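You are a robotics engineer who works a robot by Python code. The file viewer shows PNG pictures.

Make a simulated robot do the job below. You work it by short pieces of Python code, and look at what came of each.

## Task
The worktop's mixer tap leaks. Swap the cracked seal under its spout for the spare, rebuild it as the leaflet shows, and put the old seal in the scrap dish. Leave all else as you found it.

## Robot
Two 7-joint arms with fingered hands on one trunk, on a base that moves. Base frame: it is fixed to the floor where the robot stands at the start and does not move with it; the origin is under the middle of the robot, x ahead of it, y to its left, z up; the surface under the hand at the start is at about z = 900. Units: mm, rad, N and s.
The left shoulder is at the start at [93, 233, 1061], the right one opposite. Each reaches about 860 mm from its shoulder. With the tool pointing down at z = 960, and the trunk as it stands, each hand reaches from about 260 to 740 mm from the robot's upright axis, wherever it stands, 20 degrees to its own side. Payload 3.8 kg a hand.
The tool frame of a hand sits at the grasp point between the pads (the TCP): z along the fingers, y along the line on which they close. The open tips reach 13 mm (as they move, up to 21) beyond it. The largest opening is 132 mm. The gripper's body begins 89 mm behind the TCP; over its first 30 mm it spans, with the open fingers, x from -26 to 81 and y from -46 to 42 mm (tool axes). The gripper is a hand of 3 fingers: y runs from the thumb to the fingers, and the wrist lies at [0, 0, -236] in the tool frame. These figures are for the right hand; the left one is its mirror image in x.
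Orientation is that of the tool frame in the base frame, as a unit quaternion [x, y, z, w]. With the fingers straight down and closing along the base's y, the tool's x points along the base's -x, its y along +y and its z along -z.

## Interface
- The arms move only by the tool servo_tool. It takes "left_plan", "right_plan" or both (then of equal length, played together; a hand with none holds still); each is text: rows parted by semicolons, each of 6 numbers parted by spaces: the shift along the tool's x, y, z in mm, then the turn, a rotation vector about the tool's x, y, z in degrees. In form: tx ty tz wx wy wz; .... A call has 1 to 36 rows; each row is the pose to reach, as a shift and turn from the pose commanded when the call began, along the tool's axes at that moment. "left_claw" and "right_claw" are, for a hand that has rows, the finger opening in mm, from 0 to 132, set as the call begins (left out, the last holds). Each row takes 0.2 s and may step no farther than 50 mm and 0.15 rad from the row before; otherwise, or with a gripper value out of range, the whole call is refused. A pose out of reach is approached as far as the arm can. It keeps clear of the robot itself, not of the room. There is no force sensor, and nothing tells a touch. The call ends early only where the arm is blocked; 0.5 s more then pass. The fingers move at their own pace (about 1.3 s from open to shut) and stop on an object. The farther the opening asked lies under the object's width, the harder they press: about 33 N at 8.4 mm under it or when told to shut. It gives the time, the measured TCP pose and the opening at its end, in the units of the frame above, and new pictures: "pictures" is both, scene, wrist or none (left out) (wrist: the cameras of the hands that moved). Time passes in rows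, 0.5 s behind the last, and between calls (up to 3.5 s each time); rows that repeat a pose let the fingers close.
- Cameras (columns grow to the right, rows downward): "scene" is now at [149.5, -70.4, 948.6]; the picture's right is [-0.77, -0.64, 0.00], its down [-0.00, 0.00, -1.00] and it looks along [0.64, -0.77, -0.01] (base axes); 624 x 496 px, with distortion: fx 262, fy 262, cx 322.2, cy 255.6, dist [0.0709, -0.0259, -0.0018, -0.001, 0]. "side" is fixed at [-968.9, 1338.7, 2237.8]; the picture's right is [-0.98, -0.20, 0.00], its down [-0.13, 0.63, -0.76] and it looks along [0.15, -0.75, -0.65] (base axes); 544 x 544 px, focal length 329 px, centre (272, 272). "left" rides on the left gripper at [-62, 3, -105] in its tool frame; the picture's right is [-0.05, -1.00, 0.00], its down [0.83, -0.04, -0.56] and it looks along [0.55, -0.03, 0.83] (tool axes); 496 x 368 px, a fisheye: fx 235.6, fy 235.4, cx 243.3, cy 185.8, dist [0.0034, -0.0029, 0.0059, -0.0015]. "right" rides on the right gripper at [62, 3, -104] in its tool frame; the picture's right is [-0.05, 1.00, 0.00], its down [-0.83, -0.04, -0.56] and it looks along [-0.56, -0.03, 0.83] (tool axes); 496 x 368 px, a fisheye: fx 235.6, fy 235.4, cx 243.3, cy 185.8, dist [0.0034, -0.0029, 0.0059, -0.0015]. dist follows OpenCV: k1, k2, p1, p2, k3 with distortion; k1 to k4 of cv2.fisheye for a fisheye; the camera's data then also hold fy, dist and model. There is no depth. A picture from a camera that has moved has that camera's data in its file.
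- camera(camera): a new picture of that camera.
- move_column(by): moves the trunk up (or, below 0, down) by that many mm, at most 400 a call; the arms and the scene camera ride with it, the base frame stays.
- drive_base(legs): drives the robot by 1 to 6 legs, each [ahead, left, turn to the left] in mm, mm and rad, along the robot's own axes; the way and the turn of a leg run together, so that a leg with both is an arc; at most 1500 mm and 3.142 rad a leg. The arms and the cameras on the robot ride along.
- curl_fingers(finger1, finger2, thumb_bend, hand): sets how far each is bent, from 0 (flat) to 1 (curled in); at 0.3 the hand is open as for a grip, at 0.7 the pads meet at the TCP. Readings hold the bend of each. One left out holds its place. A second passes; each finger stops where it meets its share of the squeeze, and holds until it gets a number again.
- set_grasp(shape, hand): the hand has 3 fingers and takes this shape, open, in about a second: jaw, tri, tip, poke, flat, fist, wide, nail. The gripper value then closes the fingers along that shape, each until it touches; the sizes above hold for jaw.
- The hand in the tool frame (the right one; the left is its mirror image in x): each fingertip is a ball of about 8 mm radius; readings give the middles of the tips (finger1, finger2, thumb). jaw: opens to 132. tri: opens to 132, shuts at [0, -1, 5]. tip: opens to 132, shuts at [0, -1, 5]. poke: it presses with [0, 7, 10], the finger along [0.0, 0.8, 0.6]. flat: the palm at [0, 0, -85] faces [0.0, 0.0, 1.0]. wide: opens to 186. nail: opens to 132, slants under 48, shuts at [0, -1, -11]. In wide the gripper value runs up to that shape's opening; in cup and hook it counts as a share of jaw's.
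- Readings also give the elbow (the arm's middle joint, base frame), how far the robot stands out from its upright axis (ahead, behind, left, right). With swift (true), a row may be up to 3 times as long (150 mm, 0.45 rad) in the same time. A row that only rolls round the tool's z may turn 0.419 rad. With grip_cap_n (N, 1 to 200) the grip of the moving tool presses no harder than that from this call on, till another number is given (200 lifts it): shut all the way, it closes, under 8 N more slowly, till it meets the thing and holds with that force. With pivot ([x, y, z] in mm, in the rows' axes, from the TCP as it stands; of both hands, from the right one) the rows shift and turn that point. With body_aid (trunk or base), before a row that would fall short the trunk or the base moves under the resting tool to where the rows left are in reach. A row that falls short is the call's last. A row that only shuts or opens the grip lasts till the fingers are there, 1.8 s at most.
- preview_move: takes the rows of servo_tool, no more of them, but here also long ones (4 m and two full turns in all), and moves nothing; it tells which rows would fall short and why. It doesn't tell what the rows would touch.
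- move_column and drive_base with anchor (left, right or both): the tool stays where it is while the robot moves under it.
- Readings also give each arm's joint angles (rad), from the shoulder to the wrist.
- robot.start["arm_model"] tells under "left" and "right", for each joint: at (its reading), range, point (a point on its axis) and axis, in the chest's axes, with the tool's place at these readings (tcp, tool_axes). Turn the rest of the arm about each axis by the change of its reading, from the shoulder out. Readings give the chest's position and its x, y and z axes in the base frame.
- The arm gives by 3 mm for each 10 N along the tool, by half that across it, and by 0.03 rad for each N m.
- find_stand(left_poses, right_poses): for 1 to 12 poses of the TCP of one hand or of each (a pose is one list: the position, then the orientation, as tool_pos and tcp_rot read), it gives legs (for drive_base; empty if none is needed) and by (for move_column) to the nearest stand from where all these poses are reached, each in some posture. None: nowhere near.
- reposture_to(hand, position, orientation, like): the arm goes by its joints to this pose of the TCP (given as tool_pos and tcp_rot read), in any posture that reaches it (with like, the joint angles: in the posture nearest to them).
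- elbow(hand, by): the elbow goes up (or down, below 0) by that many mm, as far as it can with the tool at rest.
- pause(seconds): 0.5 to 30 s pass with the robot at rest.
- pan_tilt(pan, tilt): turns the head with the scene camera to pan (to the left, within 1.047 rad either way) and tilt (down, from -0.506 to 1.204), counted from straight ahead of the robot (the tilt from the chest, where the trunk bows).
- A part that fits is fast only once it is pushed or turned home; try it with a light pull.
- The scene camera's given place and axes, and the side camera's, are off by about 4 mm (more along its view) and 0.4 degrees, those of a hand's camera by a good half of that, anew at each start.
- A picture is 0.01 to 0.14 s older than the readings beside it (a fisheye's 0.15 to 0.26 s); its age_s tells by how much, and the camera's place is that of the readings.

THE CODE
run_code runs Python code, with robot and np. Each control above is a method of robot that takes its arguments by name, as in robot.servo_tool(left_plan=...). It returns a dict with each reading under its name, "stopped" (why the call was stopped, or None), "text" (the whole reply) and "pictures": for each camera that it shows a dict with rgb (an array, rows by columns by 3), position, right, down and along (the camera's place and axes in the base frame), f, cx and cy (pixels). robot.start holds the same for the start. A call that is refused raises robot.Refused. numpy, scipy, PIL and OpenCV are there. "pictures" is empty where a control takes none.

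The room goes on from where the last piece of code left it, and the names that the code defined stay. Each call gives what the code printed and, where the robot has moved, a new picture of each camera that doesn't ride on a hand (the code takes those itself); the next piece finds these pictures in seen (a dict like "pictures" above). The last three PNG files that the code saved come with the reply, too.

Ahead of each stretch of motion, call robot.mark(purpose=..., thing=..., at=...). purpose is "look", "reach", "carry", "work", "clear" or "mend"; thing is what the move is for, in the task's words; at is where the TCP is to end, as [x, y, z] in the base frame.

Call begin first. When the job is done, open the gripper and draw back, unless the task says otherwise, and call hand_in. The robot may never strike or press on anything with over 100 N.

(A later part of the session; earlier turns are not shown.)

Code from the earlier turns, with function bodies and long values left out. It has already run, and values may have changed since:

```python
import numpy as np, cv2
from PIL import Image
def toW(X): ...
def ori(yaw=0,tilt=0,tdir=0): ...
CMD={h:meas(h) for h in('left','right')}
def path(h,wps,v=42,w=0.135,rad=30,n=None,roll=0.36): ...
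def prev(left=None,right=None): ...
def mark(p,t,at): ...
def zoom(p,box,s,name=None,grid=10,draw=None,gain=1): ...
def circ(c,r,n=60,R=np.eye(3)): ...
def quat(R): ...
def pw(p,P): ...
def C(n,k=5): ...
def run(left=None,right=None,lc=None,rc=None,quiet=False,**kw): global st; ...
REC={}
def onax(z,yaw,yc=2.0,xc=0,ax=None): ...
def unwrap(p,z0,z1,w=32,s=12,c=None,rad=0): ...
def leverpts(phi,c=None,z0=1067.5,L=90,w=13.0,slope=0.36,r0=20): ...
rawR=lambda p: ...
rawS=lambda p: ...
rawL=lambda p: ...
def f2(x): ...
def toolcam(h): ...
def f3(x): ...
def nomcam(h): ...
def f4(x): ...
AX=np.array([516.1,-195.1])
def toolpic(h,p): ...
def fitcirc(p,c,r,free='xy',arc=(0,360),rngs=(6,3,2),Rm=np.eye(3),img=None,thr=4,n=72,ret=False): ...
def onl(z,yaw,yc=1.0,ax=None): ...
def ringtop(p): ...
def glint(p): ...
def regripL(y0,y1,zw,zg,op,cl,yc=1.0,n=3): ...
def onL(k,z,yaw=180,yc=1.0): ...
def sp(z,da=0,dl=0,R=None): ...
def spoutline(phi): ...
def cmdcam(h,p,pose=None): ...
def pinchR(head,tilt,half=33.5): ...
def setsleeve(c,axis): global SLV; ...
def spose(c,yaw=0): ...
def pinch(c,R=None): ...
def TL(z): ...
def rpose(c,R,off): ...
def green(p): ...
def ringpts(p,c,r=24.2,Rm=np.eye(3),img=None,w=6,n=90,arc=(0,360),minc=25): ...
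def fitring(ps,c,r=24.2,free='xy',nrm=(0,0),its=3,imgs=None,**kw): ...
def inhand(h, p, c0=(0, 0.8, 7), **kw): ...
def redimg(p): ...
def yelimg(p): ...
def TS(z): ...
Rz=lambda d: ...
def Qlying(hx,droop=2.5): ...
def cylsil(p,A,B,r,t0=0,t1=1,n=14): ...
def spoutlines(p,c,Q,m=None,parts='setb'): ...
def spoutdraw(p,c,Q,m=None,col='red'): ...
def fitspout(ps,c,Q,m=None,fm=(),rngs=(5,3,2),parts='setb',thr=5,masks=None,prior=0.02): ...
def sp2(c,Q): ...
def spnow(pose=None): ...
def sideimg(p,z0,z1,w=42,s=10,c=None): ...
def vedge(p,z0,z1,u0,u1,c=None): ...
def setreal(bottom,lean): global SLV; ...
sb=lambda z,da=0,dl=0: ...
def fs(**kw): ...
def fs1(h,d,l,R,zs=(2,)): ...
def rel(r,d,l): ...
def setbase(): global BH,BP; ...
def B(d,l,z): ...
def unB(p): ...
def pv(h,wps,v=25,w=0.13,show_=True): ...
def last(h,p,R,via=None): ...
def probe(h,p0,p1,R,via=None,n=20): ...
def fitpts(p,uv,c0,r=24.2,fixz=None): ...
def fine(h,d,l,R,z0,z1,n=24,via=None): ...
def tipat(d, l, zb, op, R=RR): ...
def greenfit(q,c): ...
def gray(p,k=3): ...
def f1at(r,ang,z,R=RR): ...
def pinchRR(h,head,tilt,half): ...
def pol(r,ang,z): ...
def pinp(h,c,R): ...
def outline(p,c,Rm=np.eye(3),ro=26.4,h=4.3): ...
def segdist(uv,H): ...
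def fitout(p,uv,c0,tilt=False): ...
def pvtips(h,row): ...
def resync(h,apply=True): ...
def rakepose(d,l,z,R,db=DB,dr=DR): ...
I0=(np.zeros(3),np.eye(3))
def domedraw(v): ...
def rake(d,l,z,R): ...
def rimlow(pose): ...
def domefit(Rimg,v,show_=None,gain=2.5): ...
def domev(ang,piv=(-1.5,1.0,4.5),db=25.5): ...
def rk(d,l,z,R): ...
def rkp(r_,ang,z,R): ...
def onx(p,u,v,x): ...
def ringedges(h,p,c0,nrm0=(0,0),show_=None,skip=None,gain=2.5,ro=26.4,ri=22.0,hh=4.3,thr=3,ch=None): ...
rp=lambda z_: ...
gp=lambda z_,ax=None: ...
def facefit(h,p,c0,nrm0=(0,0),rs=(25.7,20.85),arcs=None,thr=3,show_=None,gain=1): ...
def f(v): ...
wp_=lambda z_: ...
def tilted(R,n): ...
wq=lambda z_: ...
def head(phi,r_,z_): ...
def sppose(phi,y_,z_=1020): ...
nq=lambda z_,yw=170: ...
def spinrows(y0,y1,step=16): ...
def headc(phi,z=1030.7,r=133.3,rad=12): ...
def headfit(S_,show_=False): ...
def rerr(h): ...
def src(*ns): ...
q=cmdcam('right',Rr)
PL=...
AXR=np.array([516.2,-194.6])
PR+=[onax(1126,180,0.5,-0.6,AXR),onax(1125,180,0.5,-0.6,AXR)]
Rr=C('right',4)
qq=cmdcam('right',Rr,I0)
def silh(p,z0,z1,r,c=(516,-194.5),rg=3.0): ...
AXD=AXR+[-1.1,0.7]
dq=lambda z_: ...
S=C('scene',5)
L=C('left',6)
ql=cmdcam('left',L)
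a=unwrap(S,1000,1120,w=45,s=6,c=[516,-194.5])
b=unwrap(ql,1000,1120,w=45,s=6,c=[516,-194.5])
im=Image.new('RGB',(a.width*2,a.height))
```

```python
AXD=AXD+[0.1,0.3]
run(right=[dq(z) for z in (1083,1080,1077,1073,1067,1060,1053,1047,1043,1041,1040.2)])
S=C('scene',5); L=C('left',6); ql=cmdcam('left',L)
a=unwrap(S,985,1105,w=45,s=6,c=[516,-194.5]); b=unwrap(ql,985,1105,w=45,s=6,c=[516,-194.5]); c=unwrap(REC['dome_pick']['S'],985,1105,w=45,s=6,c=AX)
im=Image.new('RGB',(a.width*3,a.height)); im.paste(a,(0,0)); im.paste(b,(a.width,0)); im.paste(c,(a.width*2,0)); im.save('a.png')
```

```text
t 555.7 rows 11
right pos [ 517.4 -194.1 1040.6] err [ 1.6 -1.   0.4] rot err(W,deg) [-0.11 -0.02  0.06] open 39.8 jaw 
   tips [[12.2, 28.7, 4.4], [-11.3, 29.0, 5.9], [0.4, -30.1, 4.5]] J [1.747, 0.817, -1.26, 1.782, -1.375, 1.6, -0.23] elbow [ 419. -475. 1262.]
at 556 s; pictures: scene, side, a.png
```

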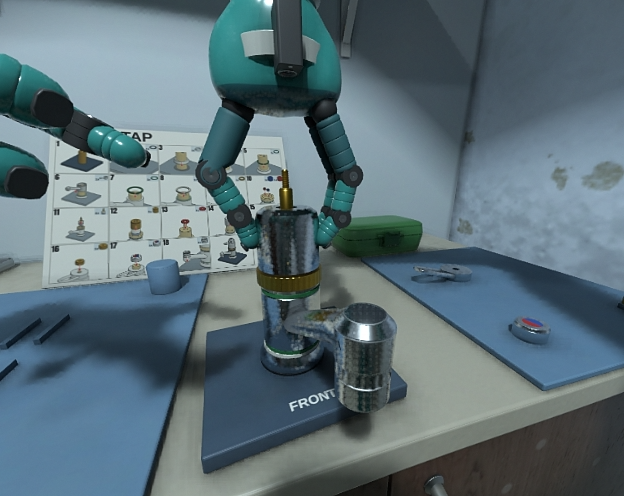

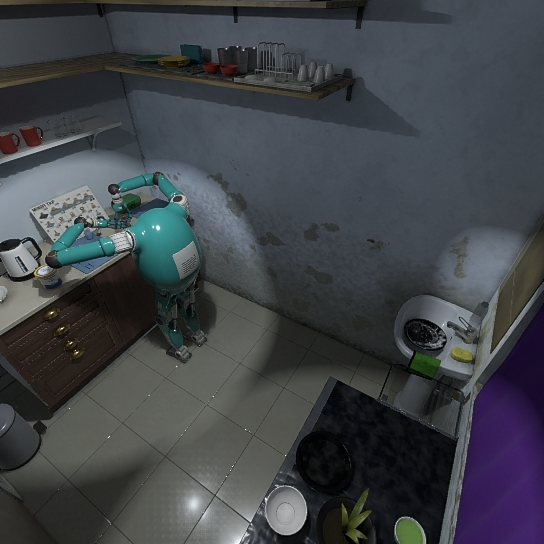

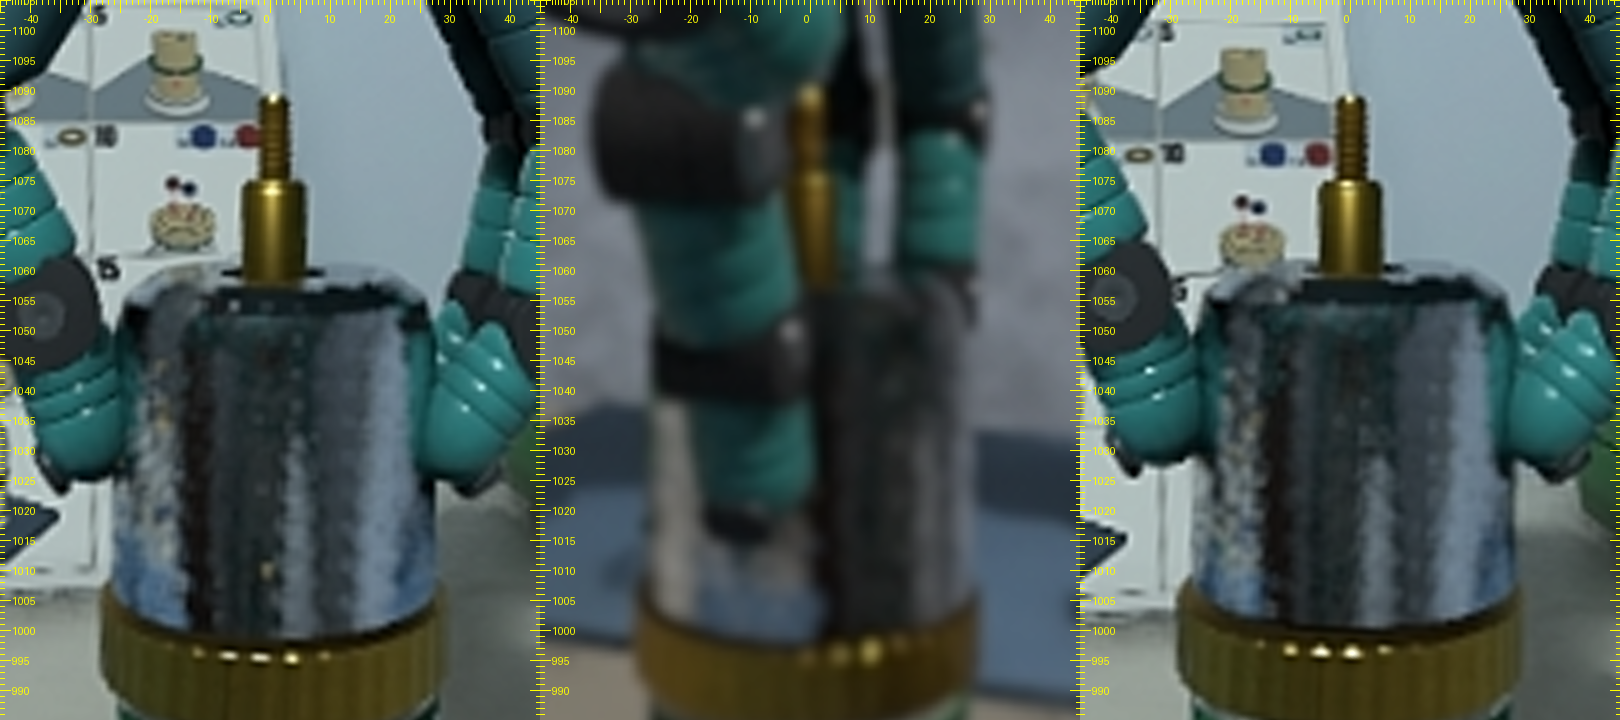

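```python
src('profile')
So=REC['lever_free']['S']; print(toW(So['position']),toW(S['position']))
a=unwrap(S,995,1092,w=32,s=9,c=[516,-194.5],rad=26); c=unwrap(So,995,1092,w=32,s=9,c=AX,rad=26)
im=Image.new('RGB',(a.width*2,a.height)); im.paste(a,(0,0)); im.paste(c,(a.width,0)); im.save('a.png')
a=unwrap(S,1040,1095,w=32,s=12,c=[516,-194.5]); c=unwrap(So,1040,1095,w=32,s=12,c=AX)
im=Image.new('RGB',(a.width*2,a.height)); im.paste(a,(0,0)); im.paste(c,(a.width,0)); im.save('b.png')
```

```text
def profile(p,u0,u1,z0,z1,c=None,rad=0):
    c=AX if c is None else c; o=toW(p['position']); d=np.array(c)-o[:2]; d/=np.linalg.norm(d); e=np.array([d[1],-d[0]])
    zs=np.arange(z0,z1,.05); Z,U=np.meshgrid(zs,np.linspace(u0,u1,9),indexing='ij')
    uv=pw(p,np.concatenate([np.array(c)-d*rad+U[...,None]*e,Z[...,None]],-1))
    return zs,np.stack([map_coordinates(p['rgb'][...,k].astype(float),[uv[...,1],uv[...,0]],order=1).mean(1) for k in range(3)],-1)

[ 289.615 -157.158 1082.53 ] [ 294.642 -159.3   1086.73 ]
at 556 s; pictures: a.png, b.png
```

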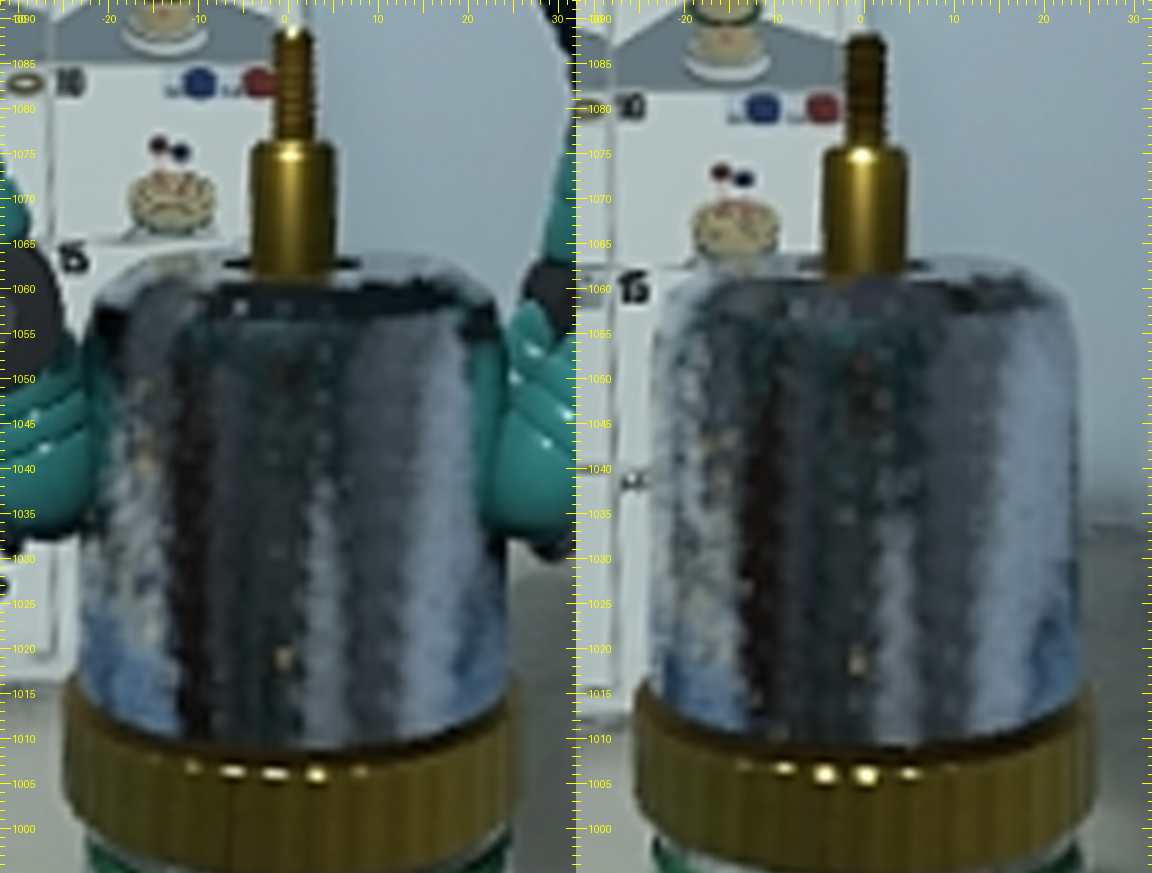

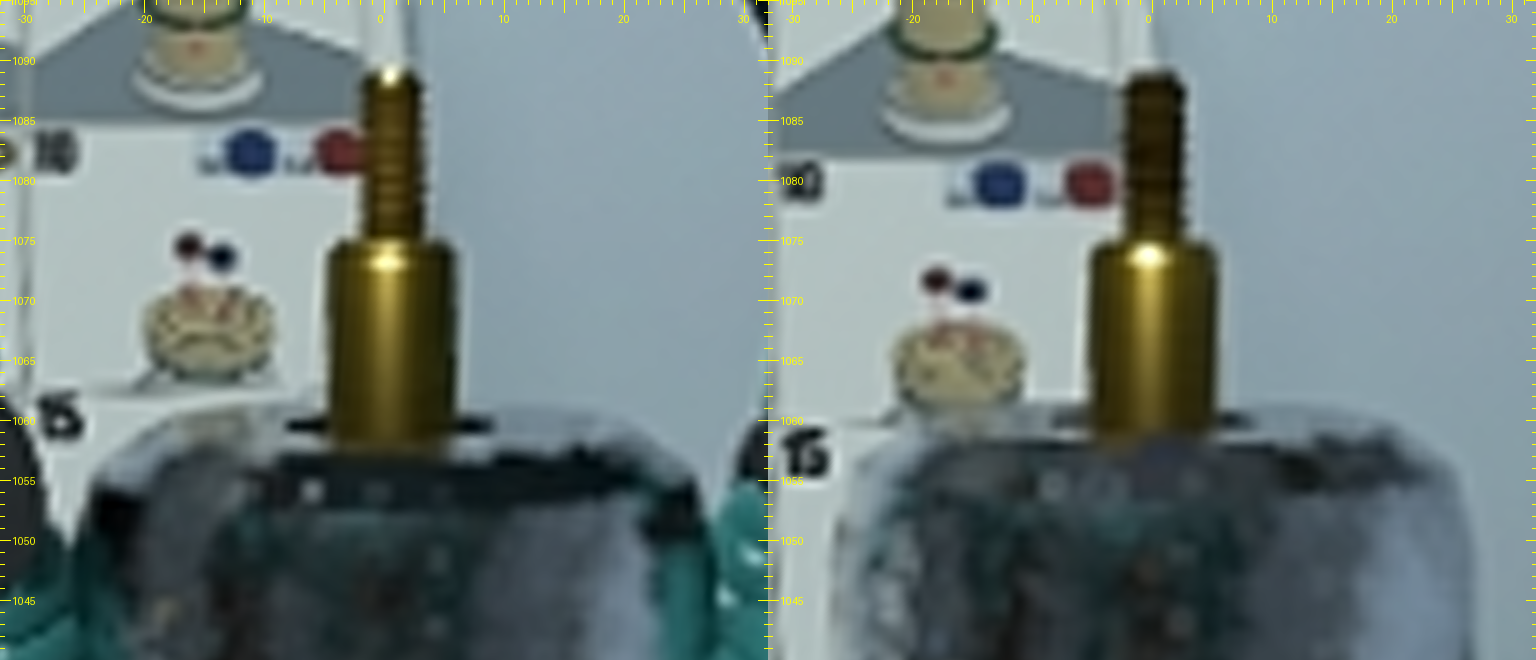

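```python
cl=np.array([650.4,-513.2])
zoom(q,(0,0,200,120),7,'a.png',draw=[(leverpts(98.5,cl,z0=914.4),'lime'),(circ([*cl,922.4],24.5),'red')])
# the same model on the original picture on the tap, for its bias
qo=cmdcam('right',REC['lever_pick']['R'],REC['lever_pick']['cmd'])
zoom(qo,(140,120,350,330),5,'b.png',draw=[(leverpts(134),'lime'),(leverpts(132),'red'),(circ([*AX,1075.4],24.5),'red')])
lq=lambda z_,yw=98.5:onax(z_,yw,1.2,0,cl)
p0,R0=CMD['right']
P0=[(p0+[0,0,.5],R0),(p0+[0,0,2],R0),(p0+[0,0,8],R0)]
CMD['right']=P0[-1]; P1=path('right',[(p0+[0,-2,78],R0),(np.array([560,-310,1120.]),ori(160)),(np.array([640,-490,1030.]),ori(105)),lq(965),lq(921.6)],v=40,rad=35); CMD['right']=(p0,R0)
prev(right=P0+P1); print([np.round(p[0]) for p in P1[:6]])
```

```text
19 rows: every row is in reach
right fingertips at the last pose, as now bent (base frame): [[402.0, -713.0, 916.0], [406.0, -690.0, 915.0], [462.0, -714.0, 916.0]]
[array([ 516., -194., 1067.]), array([ 517., -199., 1105.]), array([ 529., -229., 1119.]), array([ 543., -265., 1119.]), array([ 557., -301., 1118.]), array([ 568., -329., 1110.])]
at 556 s; pictures: scene, side, a.png, b.png
```

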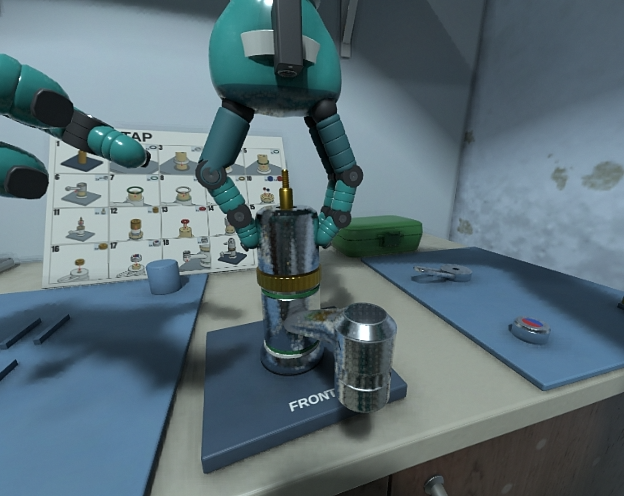

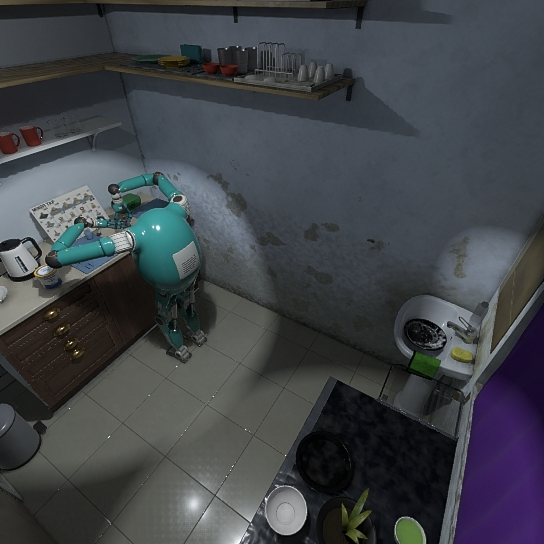

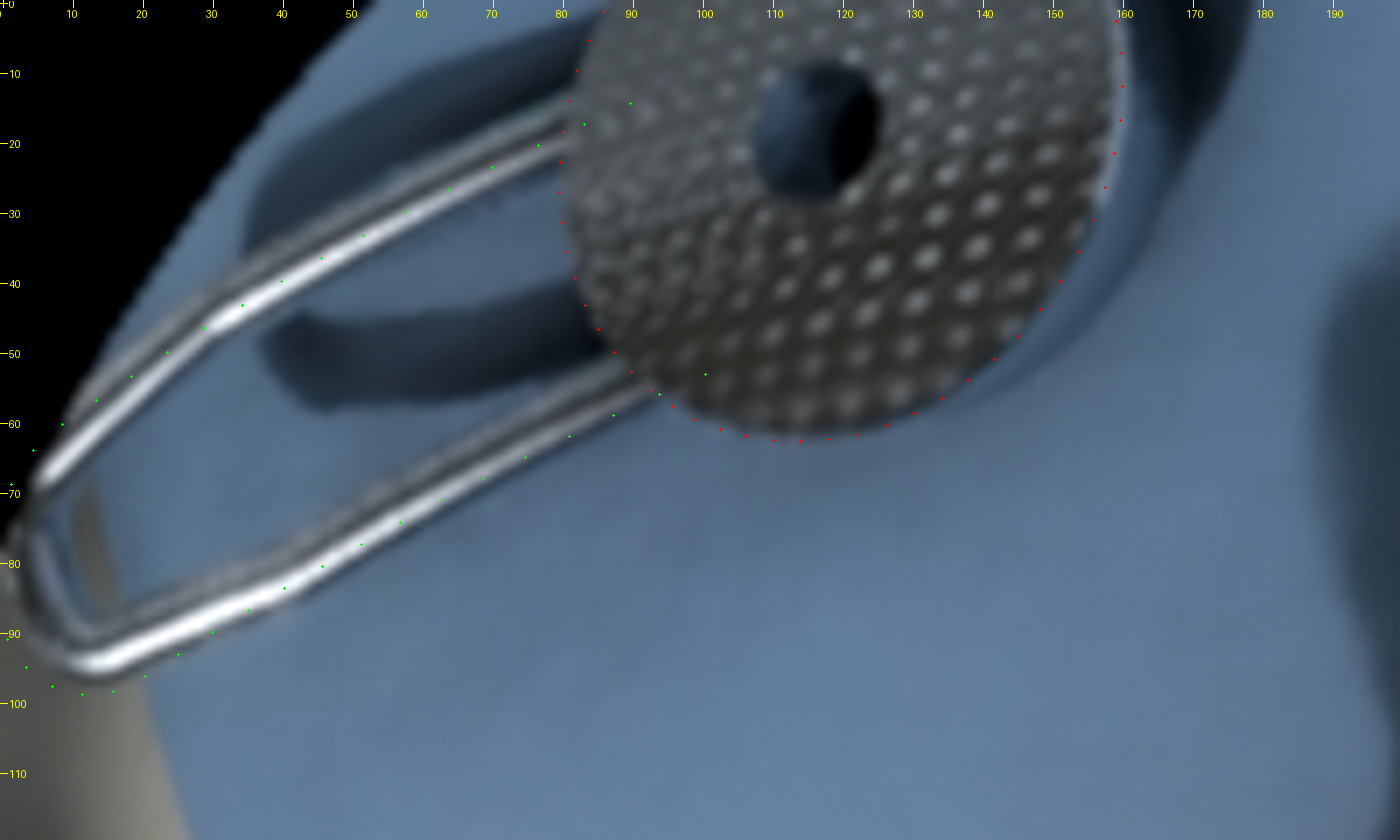

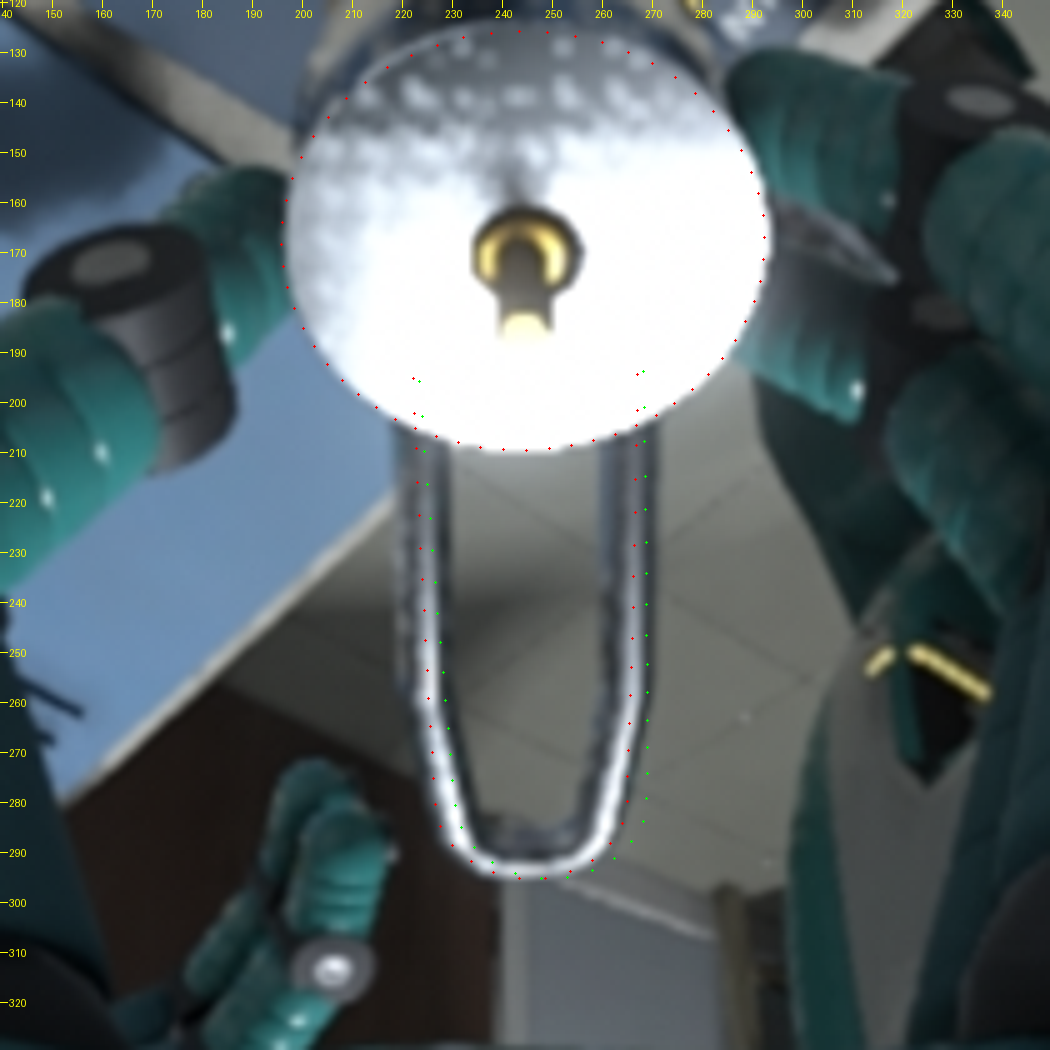

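```python
lq=lambda z_,yw=98:onax(z_,yw,1.2,0,cl)
mark('reach','lever',lq(921.6)[0])
CMD['right']=P0[-1]; P1=path('right',[(p0+[0,-2,80],R0),(np.array([560,-310,1122.]),ori(160)),(np.array([640,-490,1030.]),ori(105)),lq(965),lq(925)],v=40,rad=35)+[lq(921.8)]; CMD['right']=(p0,R0)
run(right=P0+P1,rc=68)
Rr=C('right',4); q=cmdcam('right',Rr)
print(fitcirc(q,[*cl,922.4],5.5,free='xy',thr=3),fitcirc(q,[*cl,922.4],24.5,free='xy',thr=3))
zoom(q,(110,100,390,330),4,'a.png',draw=[(leverpts(98,cl,z0=914.4),'lime'),(circ([*cl,922.4],24.5),'red')])
S=C('scene',5); a=unwrap(S,995,1092,w=32,s=9,c=[516,-194.5],rad=26); c=unwrap(So,995,1092,w=32,s=9,c=AX,rad=26)
im=Image.new('RGB',(a.width*2,a.height)); im.paste(a,(0,0)); im.paste(c,(a.width,0)); im.save('b.png')
```

```text
t 561.0 rows 20
right pos [ 650.3 -512.8  922.9] err [-1.3  0.2  1.1] rot err(W,deg) [0.02 0.26 0.25] open 68.0 jaw 
   tips [[12.3, 41.8, 5.3], [-11.9, 41.4, 5.9], [0.0, -43.0, 4.3]] J [1.44, 1.121, -1.389, 1.161, -1.443, 1.407, 0.19] elbow [ 367. -581. 1204.]
(array([ 650.91, -512.4 ,  922.4 ]), 5.5, 72, 0.21) (array([ 651.06, -512.87,  922.4 ]), 24.5, 68, 0.3)
at 561 s; pictures: scene, side, a.png, b.png
```

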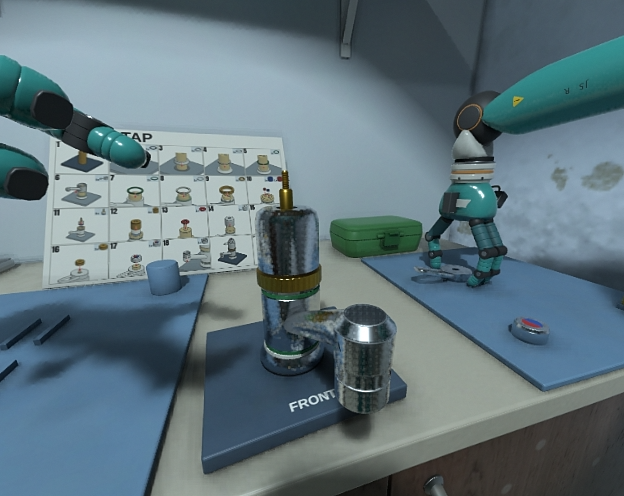

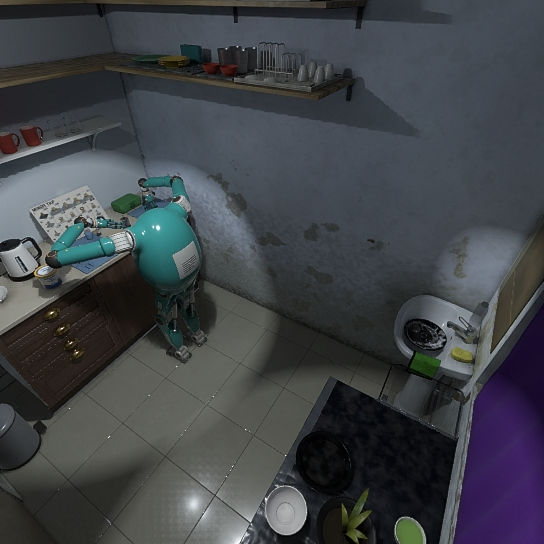

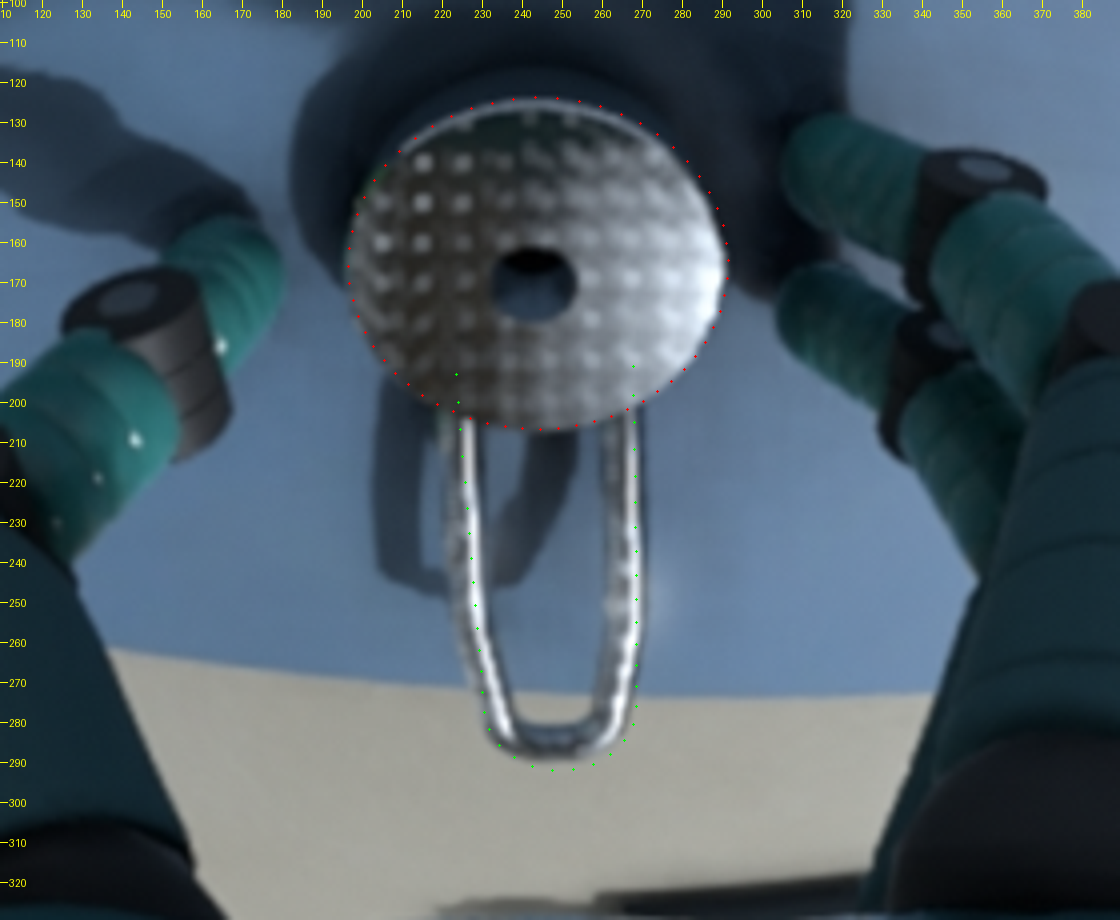

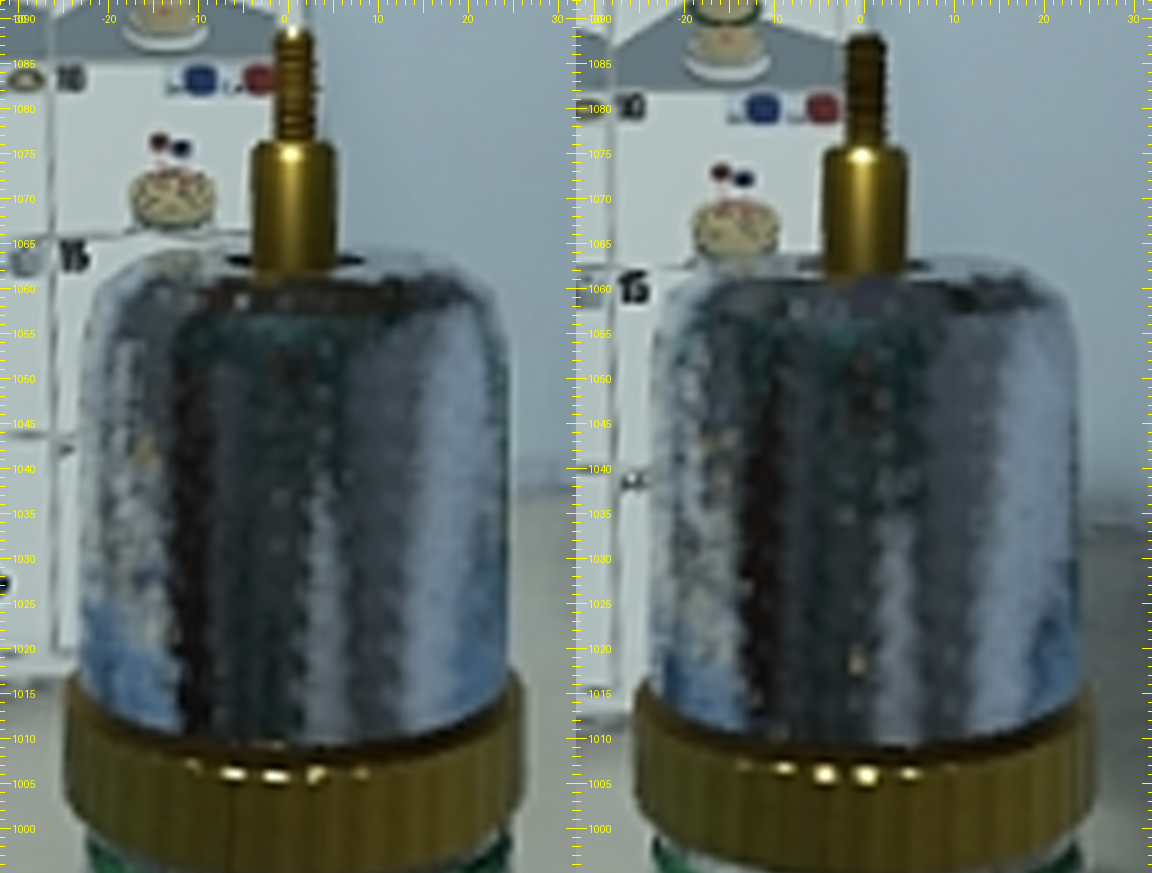

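```python
cl=np.array([650.7,-512.8])
run(right=[lq(921.3)]*4,rc=38)
mark('carry','lever',[516,-194,1074])
run(right=[lq(z) for z in (924,931,942,952,955)])
Rr=C('right',5); qq=cmdcam('right',Rr,I0)
print(fitcirc(qq,[0,1.2,-1],5.5,free='xy',thr=3),fitcirc(qq,[0,1.2,-1],24.5,free='xy',thr=3),fitcirc(qq,[0,1.2,-1],24.5,free='xyz',thr=3))
zoom(Rr,(110,100,390,330),4,'a.png')
S=C('scene',5); zoom(S,(390,170,530,300),7,'b.png')
```

```text
t 562.5 rows 4
right pos [ 652.1 -511.2  922. ] err [0.3 1.4 0.7] rot err(W,deg) [0.02 0.26 0.25] open 43.7 jaw 
   tips [[12.0, 29.9, 4.8], [-11.7, 29.9, 4.9], [0.4, -28.0, 2.7]] J [1.44, 1.117, -1.389, 1.157, -1.443, 1.405, 0.19] elbow [ 365. -578. 1203.]
t 563.9 rows 5
right pos [ 651.  -512.6  955.6] err [-0.9  0.   0.6] rot err(W,deg) [0.06 0.1  0.25] open 42.5 jaw 
   tips [[12.0, 29.9, 4.8], [-11.7, 29.9, 4.9], [-0.2, -29.6, 2.5]] J [1.489, 1.141, -1.374, 1.171, -1.431, 1.464, 0.195] elbow [ 363. -583. 1218.]
(array([ 0.06,  2.6 , -1.  ]), 5.5, 70, 0.34) (array([ 0.42,  2.31, -1.  ]), 24.5, 62, 0.25) (array([ 0.09,  2.31, -0.38]), 24.5, 62, 0.22)
at 564 s; pictures: scene, side, a.png, b.png
```

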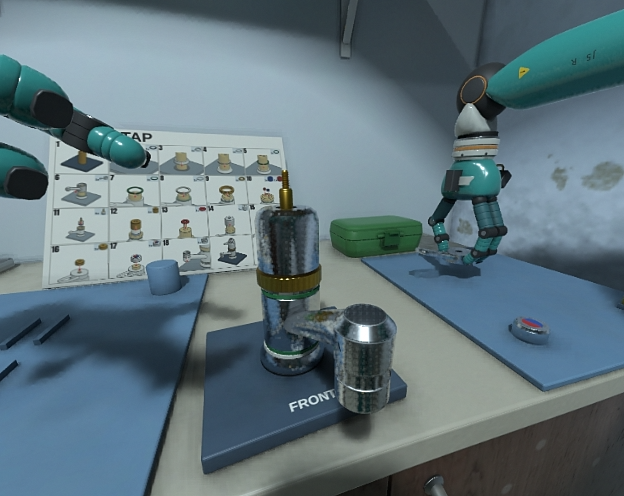

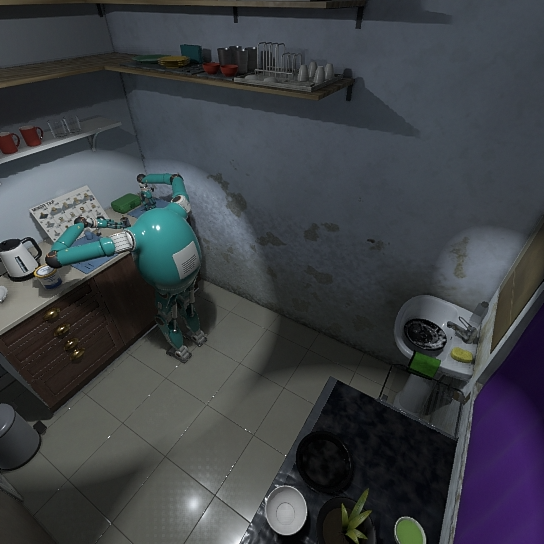

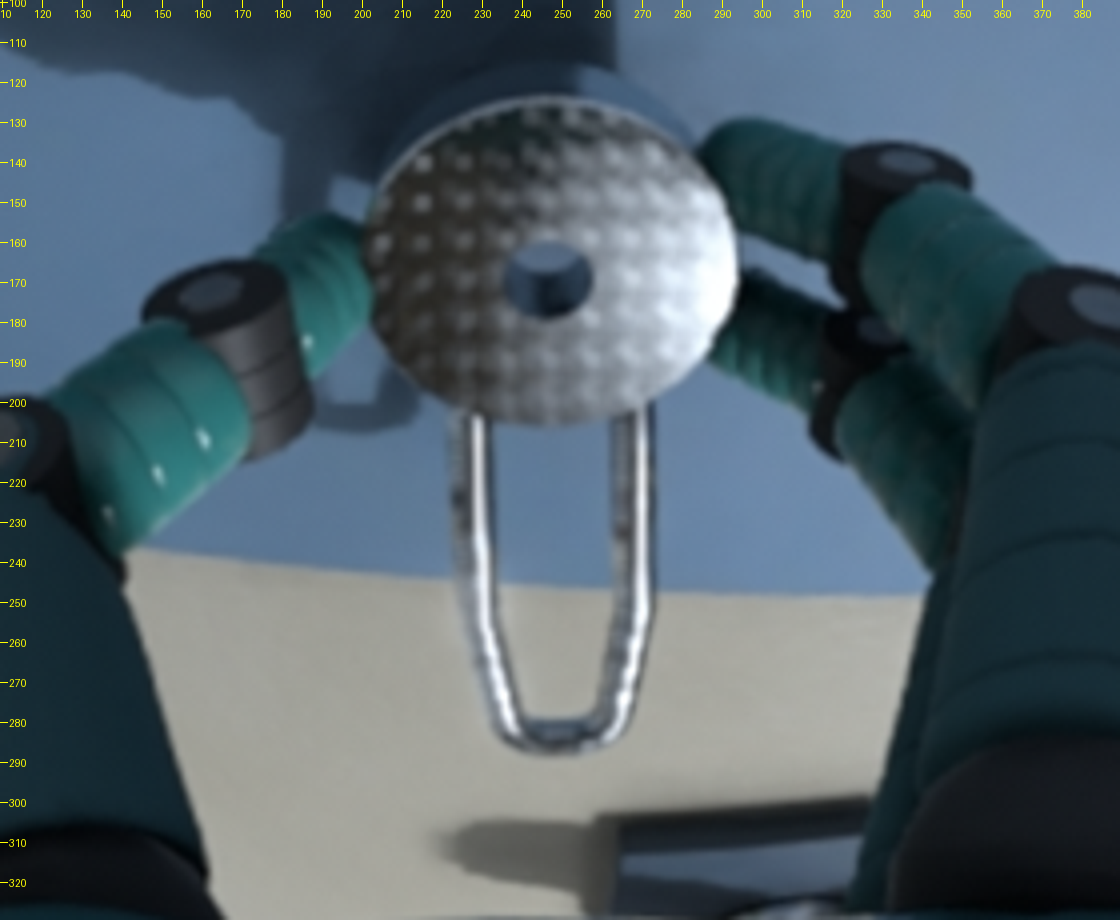

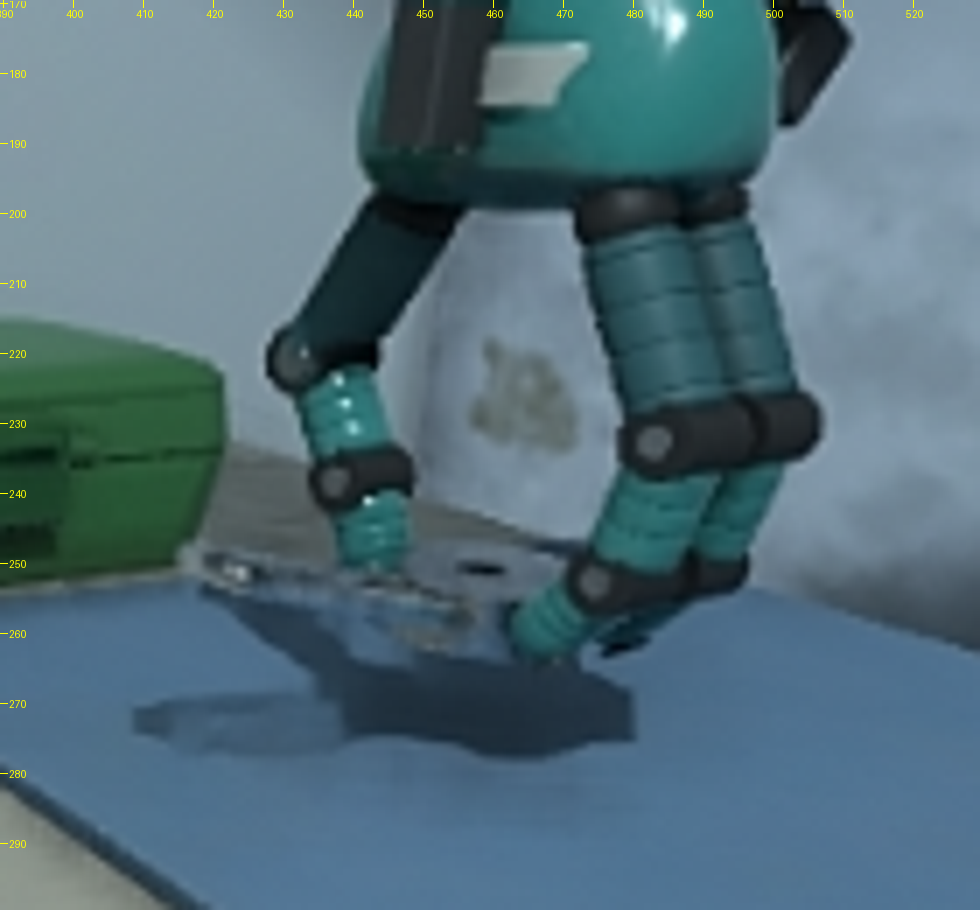

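```python
AXV=np.array([515.9,-193.9])
vq=lambda z_,yw=185.5:onax(z_,yw,2.3,0.2,AXV)
P=path('right',[(np.array([645,-500,1020.]),ori(104)),(np.array([575,-350,1110.]),ori(160)),(np.array([525,-225,1122.]),ori(184)),vq(1116)],v=30,w=0.12,rad=40)+[vq(1111),vq(1109),vq(1108.8)]
prev(right=P)
run(right=P)
Rr=C('right',5); qq=cmdcam('right',Rr,I0)
print(fitcirc(qq,[0.2,2.4,-.5],5.5,free='xy',thr=3),fitcirc(qq,[0.2,2.4,-.5],24.5,free='xy',thr=3))
zoom(Rr,(110,80,390,330),4,'b.png')
S=C('scene',5); L=C('left',6); ql=cmdcam('left',L)
a=unwrap(S,1040,1130,w=45,s=8,c=[516,-194.5]); b=unwrap(ql,1040,1130,w=45,s=8,c=[516,-194.5])
im=Image.new('RGB',(a.width*2,a.height)); im.paste(a,(0,0)); im.paste(b,(a.width,0)); im.save('a.png')
```

```text
20 rows: every row is in reach
right fingertips at the last pose, as now bent (base frame): [[420.0, -391.0, 1104.0], [397.0, -385.0, 1104.0], [424.0, -331.0, 1106.0]]
t 568.0 rows 20
right pos [ 516.3 -192.2 1109.5] err [ 0.8 -0.6  0.7] rot err(W,deg) [ 0.14 -0.09  0.02] open 42.5 jaw 
   tips [[12.0, 29.9, 4.8], [-11.7, 29.9, 4.9], [-0.2, -29.6, 2.5]] J [1.848, 0.822, -1.203, 1.702, -1.269, 1.705, -0.353] elbow [ 413. -470. 1299.]
(array([-0.19,  2.24, -0.5 ]), 5.5, 72, 0.4) (array([ 0.08,  2.01, -0.5 ]), 24.5, 66, 0.32)
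at 568 s; pictures: scene, side, b.png, a.png
```

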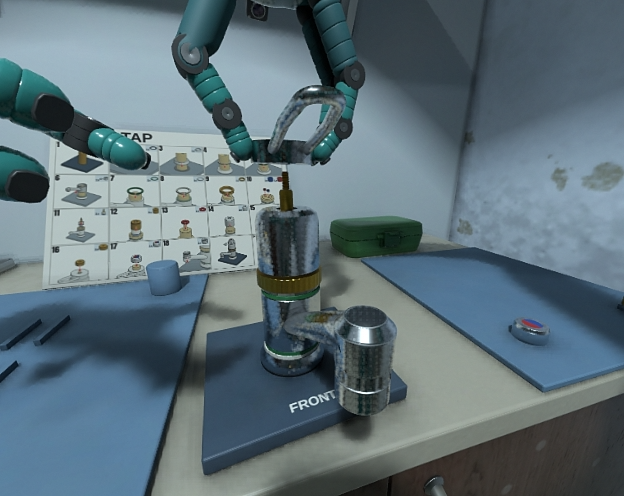

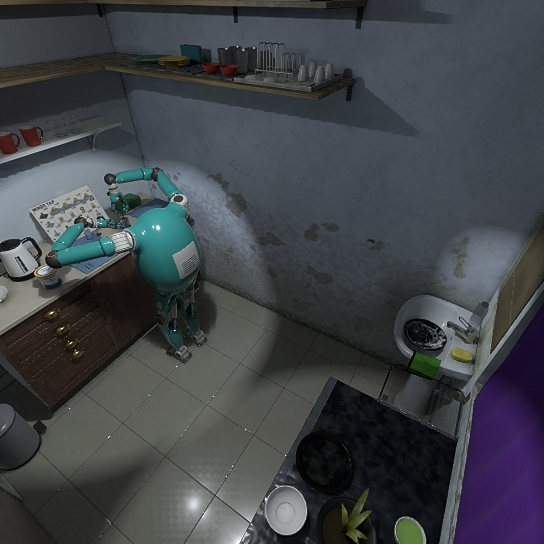

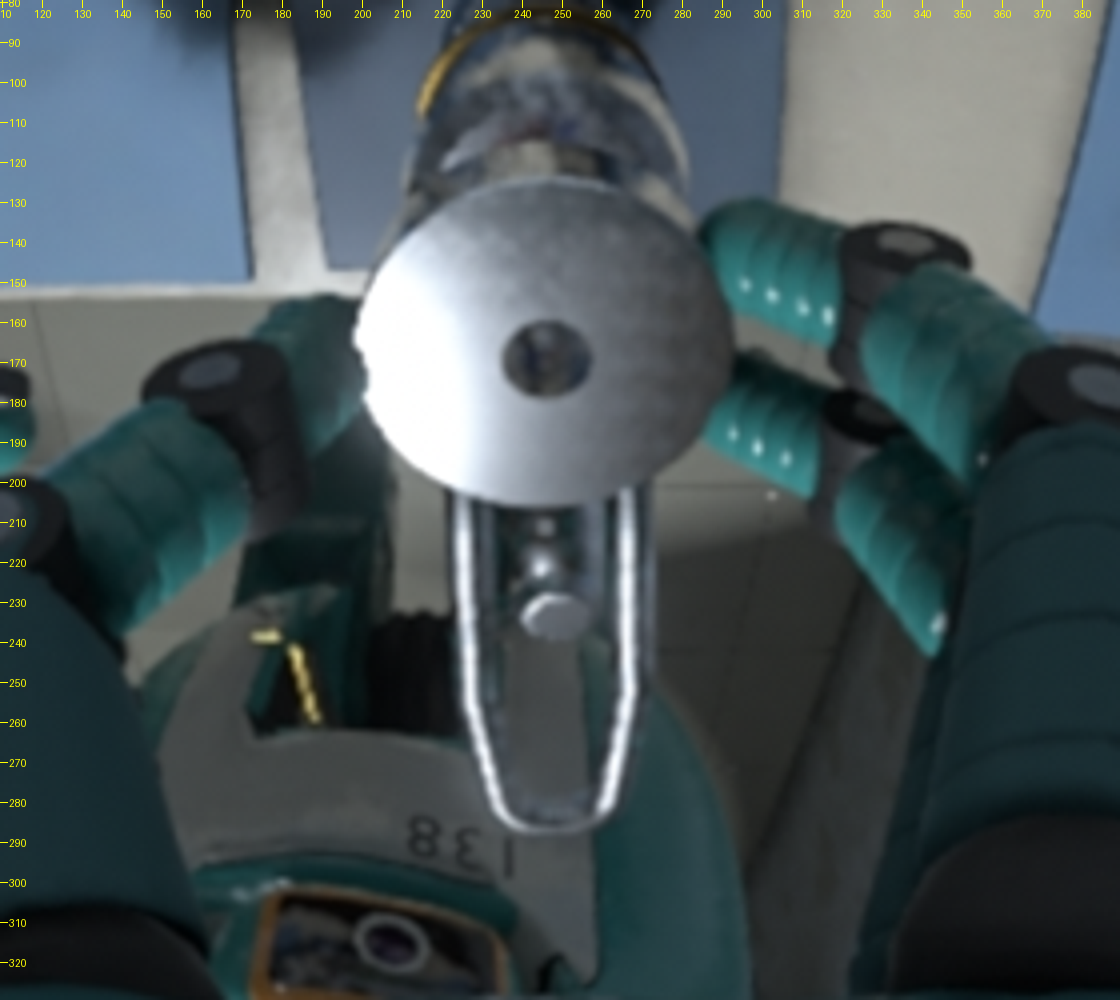

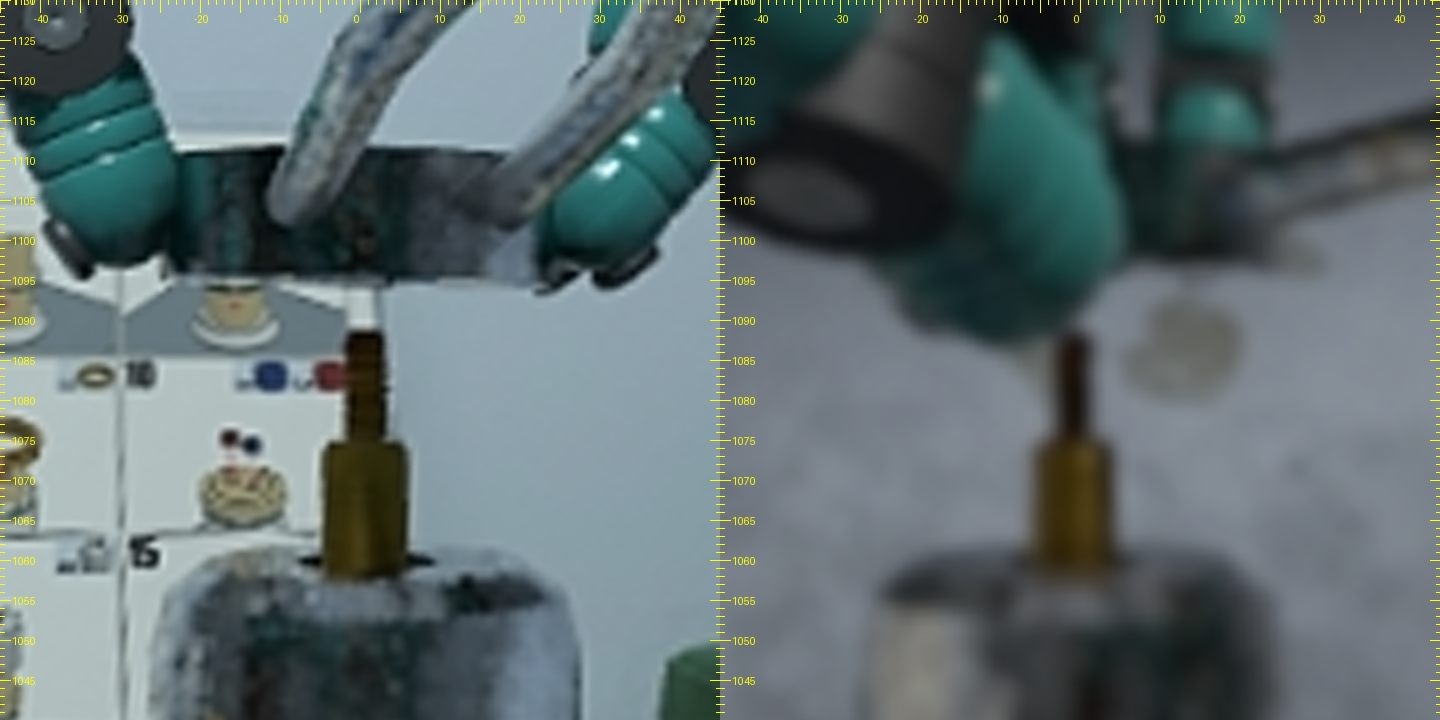

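```python
run(right=[vq(z) for z in (1106,1101,1096,1092,1090.6,1090.4)])
Rr=C('right',6); S=C('scene',5); L=C('left',6); ql=cmdcam('left',L)
q=cmdcam('right',Rr)
print(fitcirc(q,[*AXV,1092],5.5,free='xy',thr=3),fitcirc(q,[*AXV,1092],24.5,free='xy',thr=3),fitcirc(q,[*AXV,1092],24.5,free='xyz',thr=3))
zoom(q,(220,140,275,195),16,'b.png',draw=[(circ([*AXV,1089],2.5),'red')])
for nm,p in(('scene',S),('left',ql)):
    print(nm,'hub',silh(p,1077.5,1080,24.5,rg=2),'dome',silh(p,1030,1045,26.5,rg=2),'stem',silh(p,1062,1072,5,rg=2))
a=unwrap(S,1040,1110,w=45,s=9,c=[516,-194.5]); b=unwrap(ql,1040,1110,w=45,s=9,c=[516,-194.5])
im=Image.new('RGB',(a.width*2,a.height)); im.paste(a,(0,0)); im.paste(b,(a.width,0)); im.save('a.png')
```

```text
t 569.4 rows 6
right pos [ 515.9 -191.8 1090.2] err [ 0.5 -0.2 -0.2] rot err(W,deg) [0.11 0.03 0.02] open 42.5 jaw 
   tips [[12.0, 29.9, 4.8], [-11.7, 29.9, 4.9], [-0.2, -29.6, 2.5]] J [1.819, 0.819, -1.216, 1.728, -1.297, 1.676, -0.342] elbow [ 415. -470. 1287.]
(array([ 515.99, -193.75, 1092.  ]), 5.5, 66, 0.17) (array([ 516.49, -193.41, 1092.  ]), 24.5, 62, 0.35) (array([ 515.73, -193.63, 1090.87]), 24.5, 68, 0.34)
scene hub (array([-23.55,  22.65,  -0.45]), array([-0.16, -0.99])) dome (array([-28.69,  27.74,  -0.48]), array([-0.16, -0.99])) stem (array([-4.75,  6.05,  0.65]), array([-0.16, -0.99]))
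left hub (array([-24.74,  23.74,  -0.5 ]), array([-0.95, -0.3 ])) dome (array([-25.97,  25.97,  -0.  ]), array([-0.95, -0.3 ])) stem (array([-5.55,  4.3 , -0.63]), array([-0.95, -0.3 ]))
at 569 s; pictures: scene, side, b.png, a.png
```

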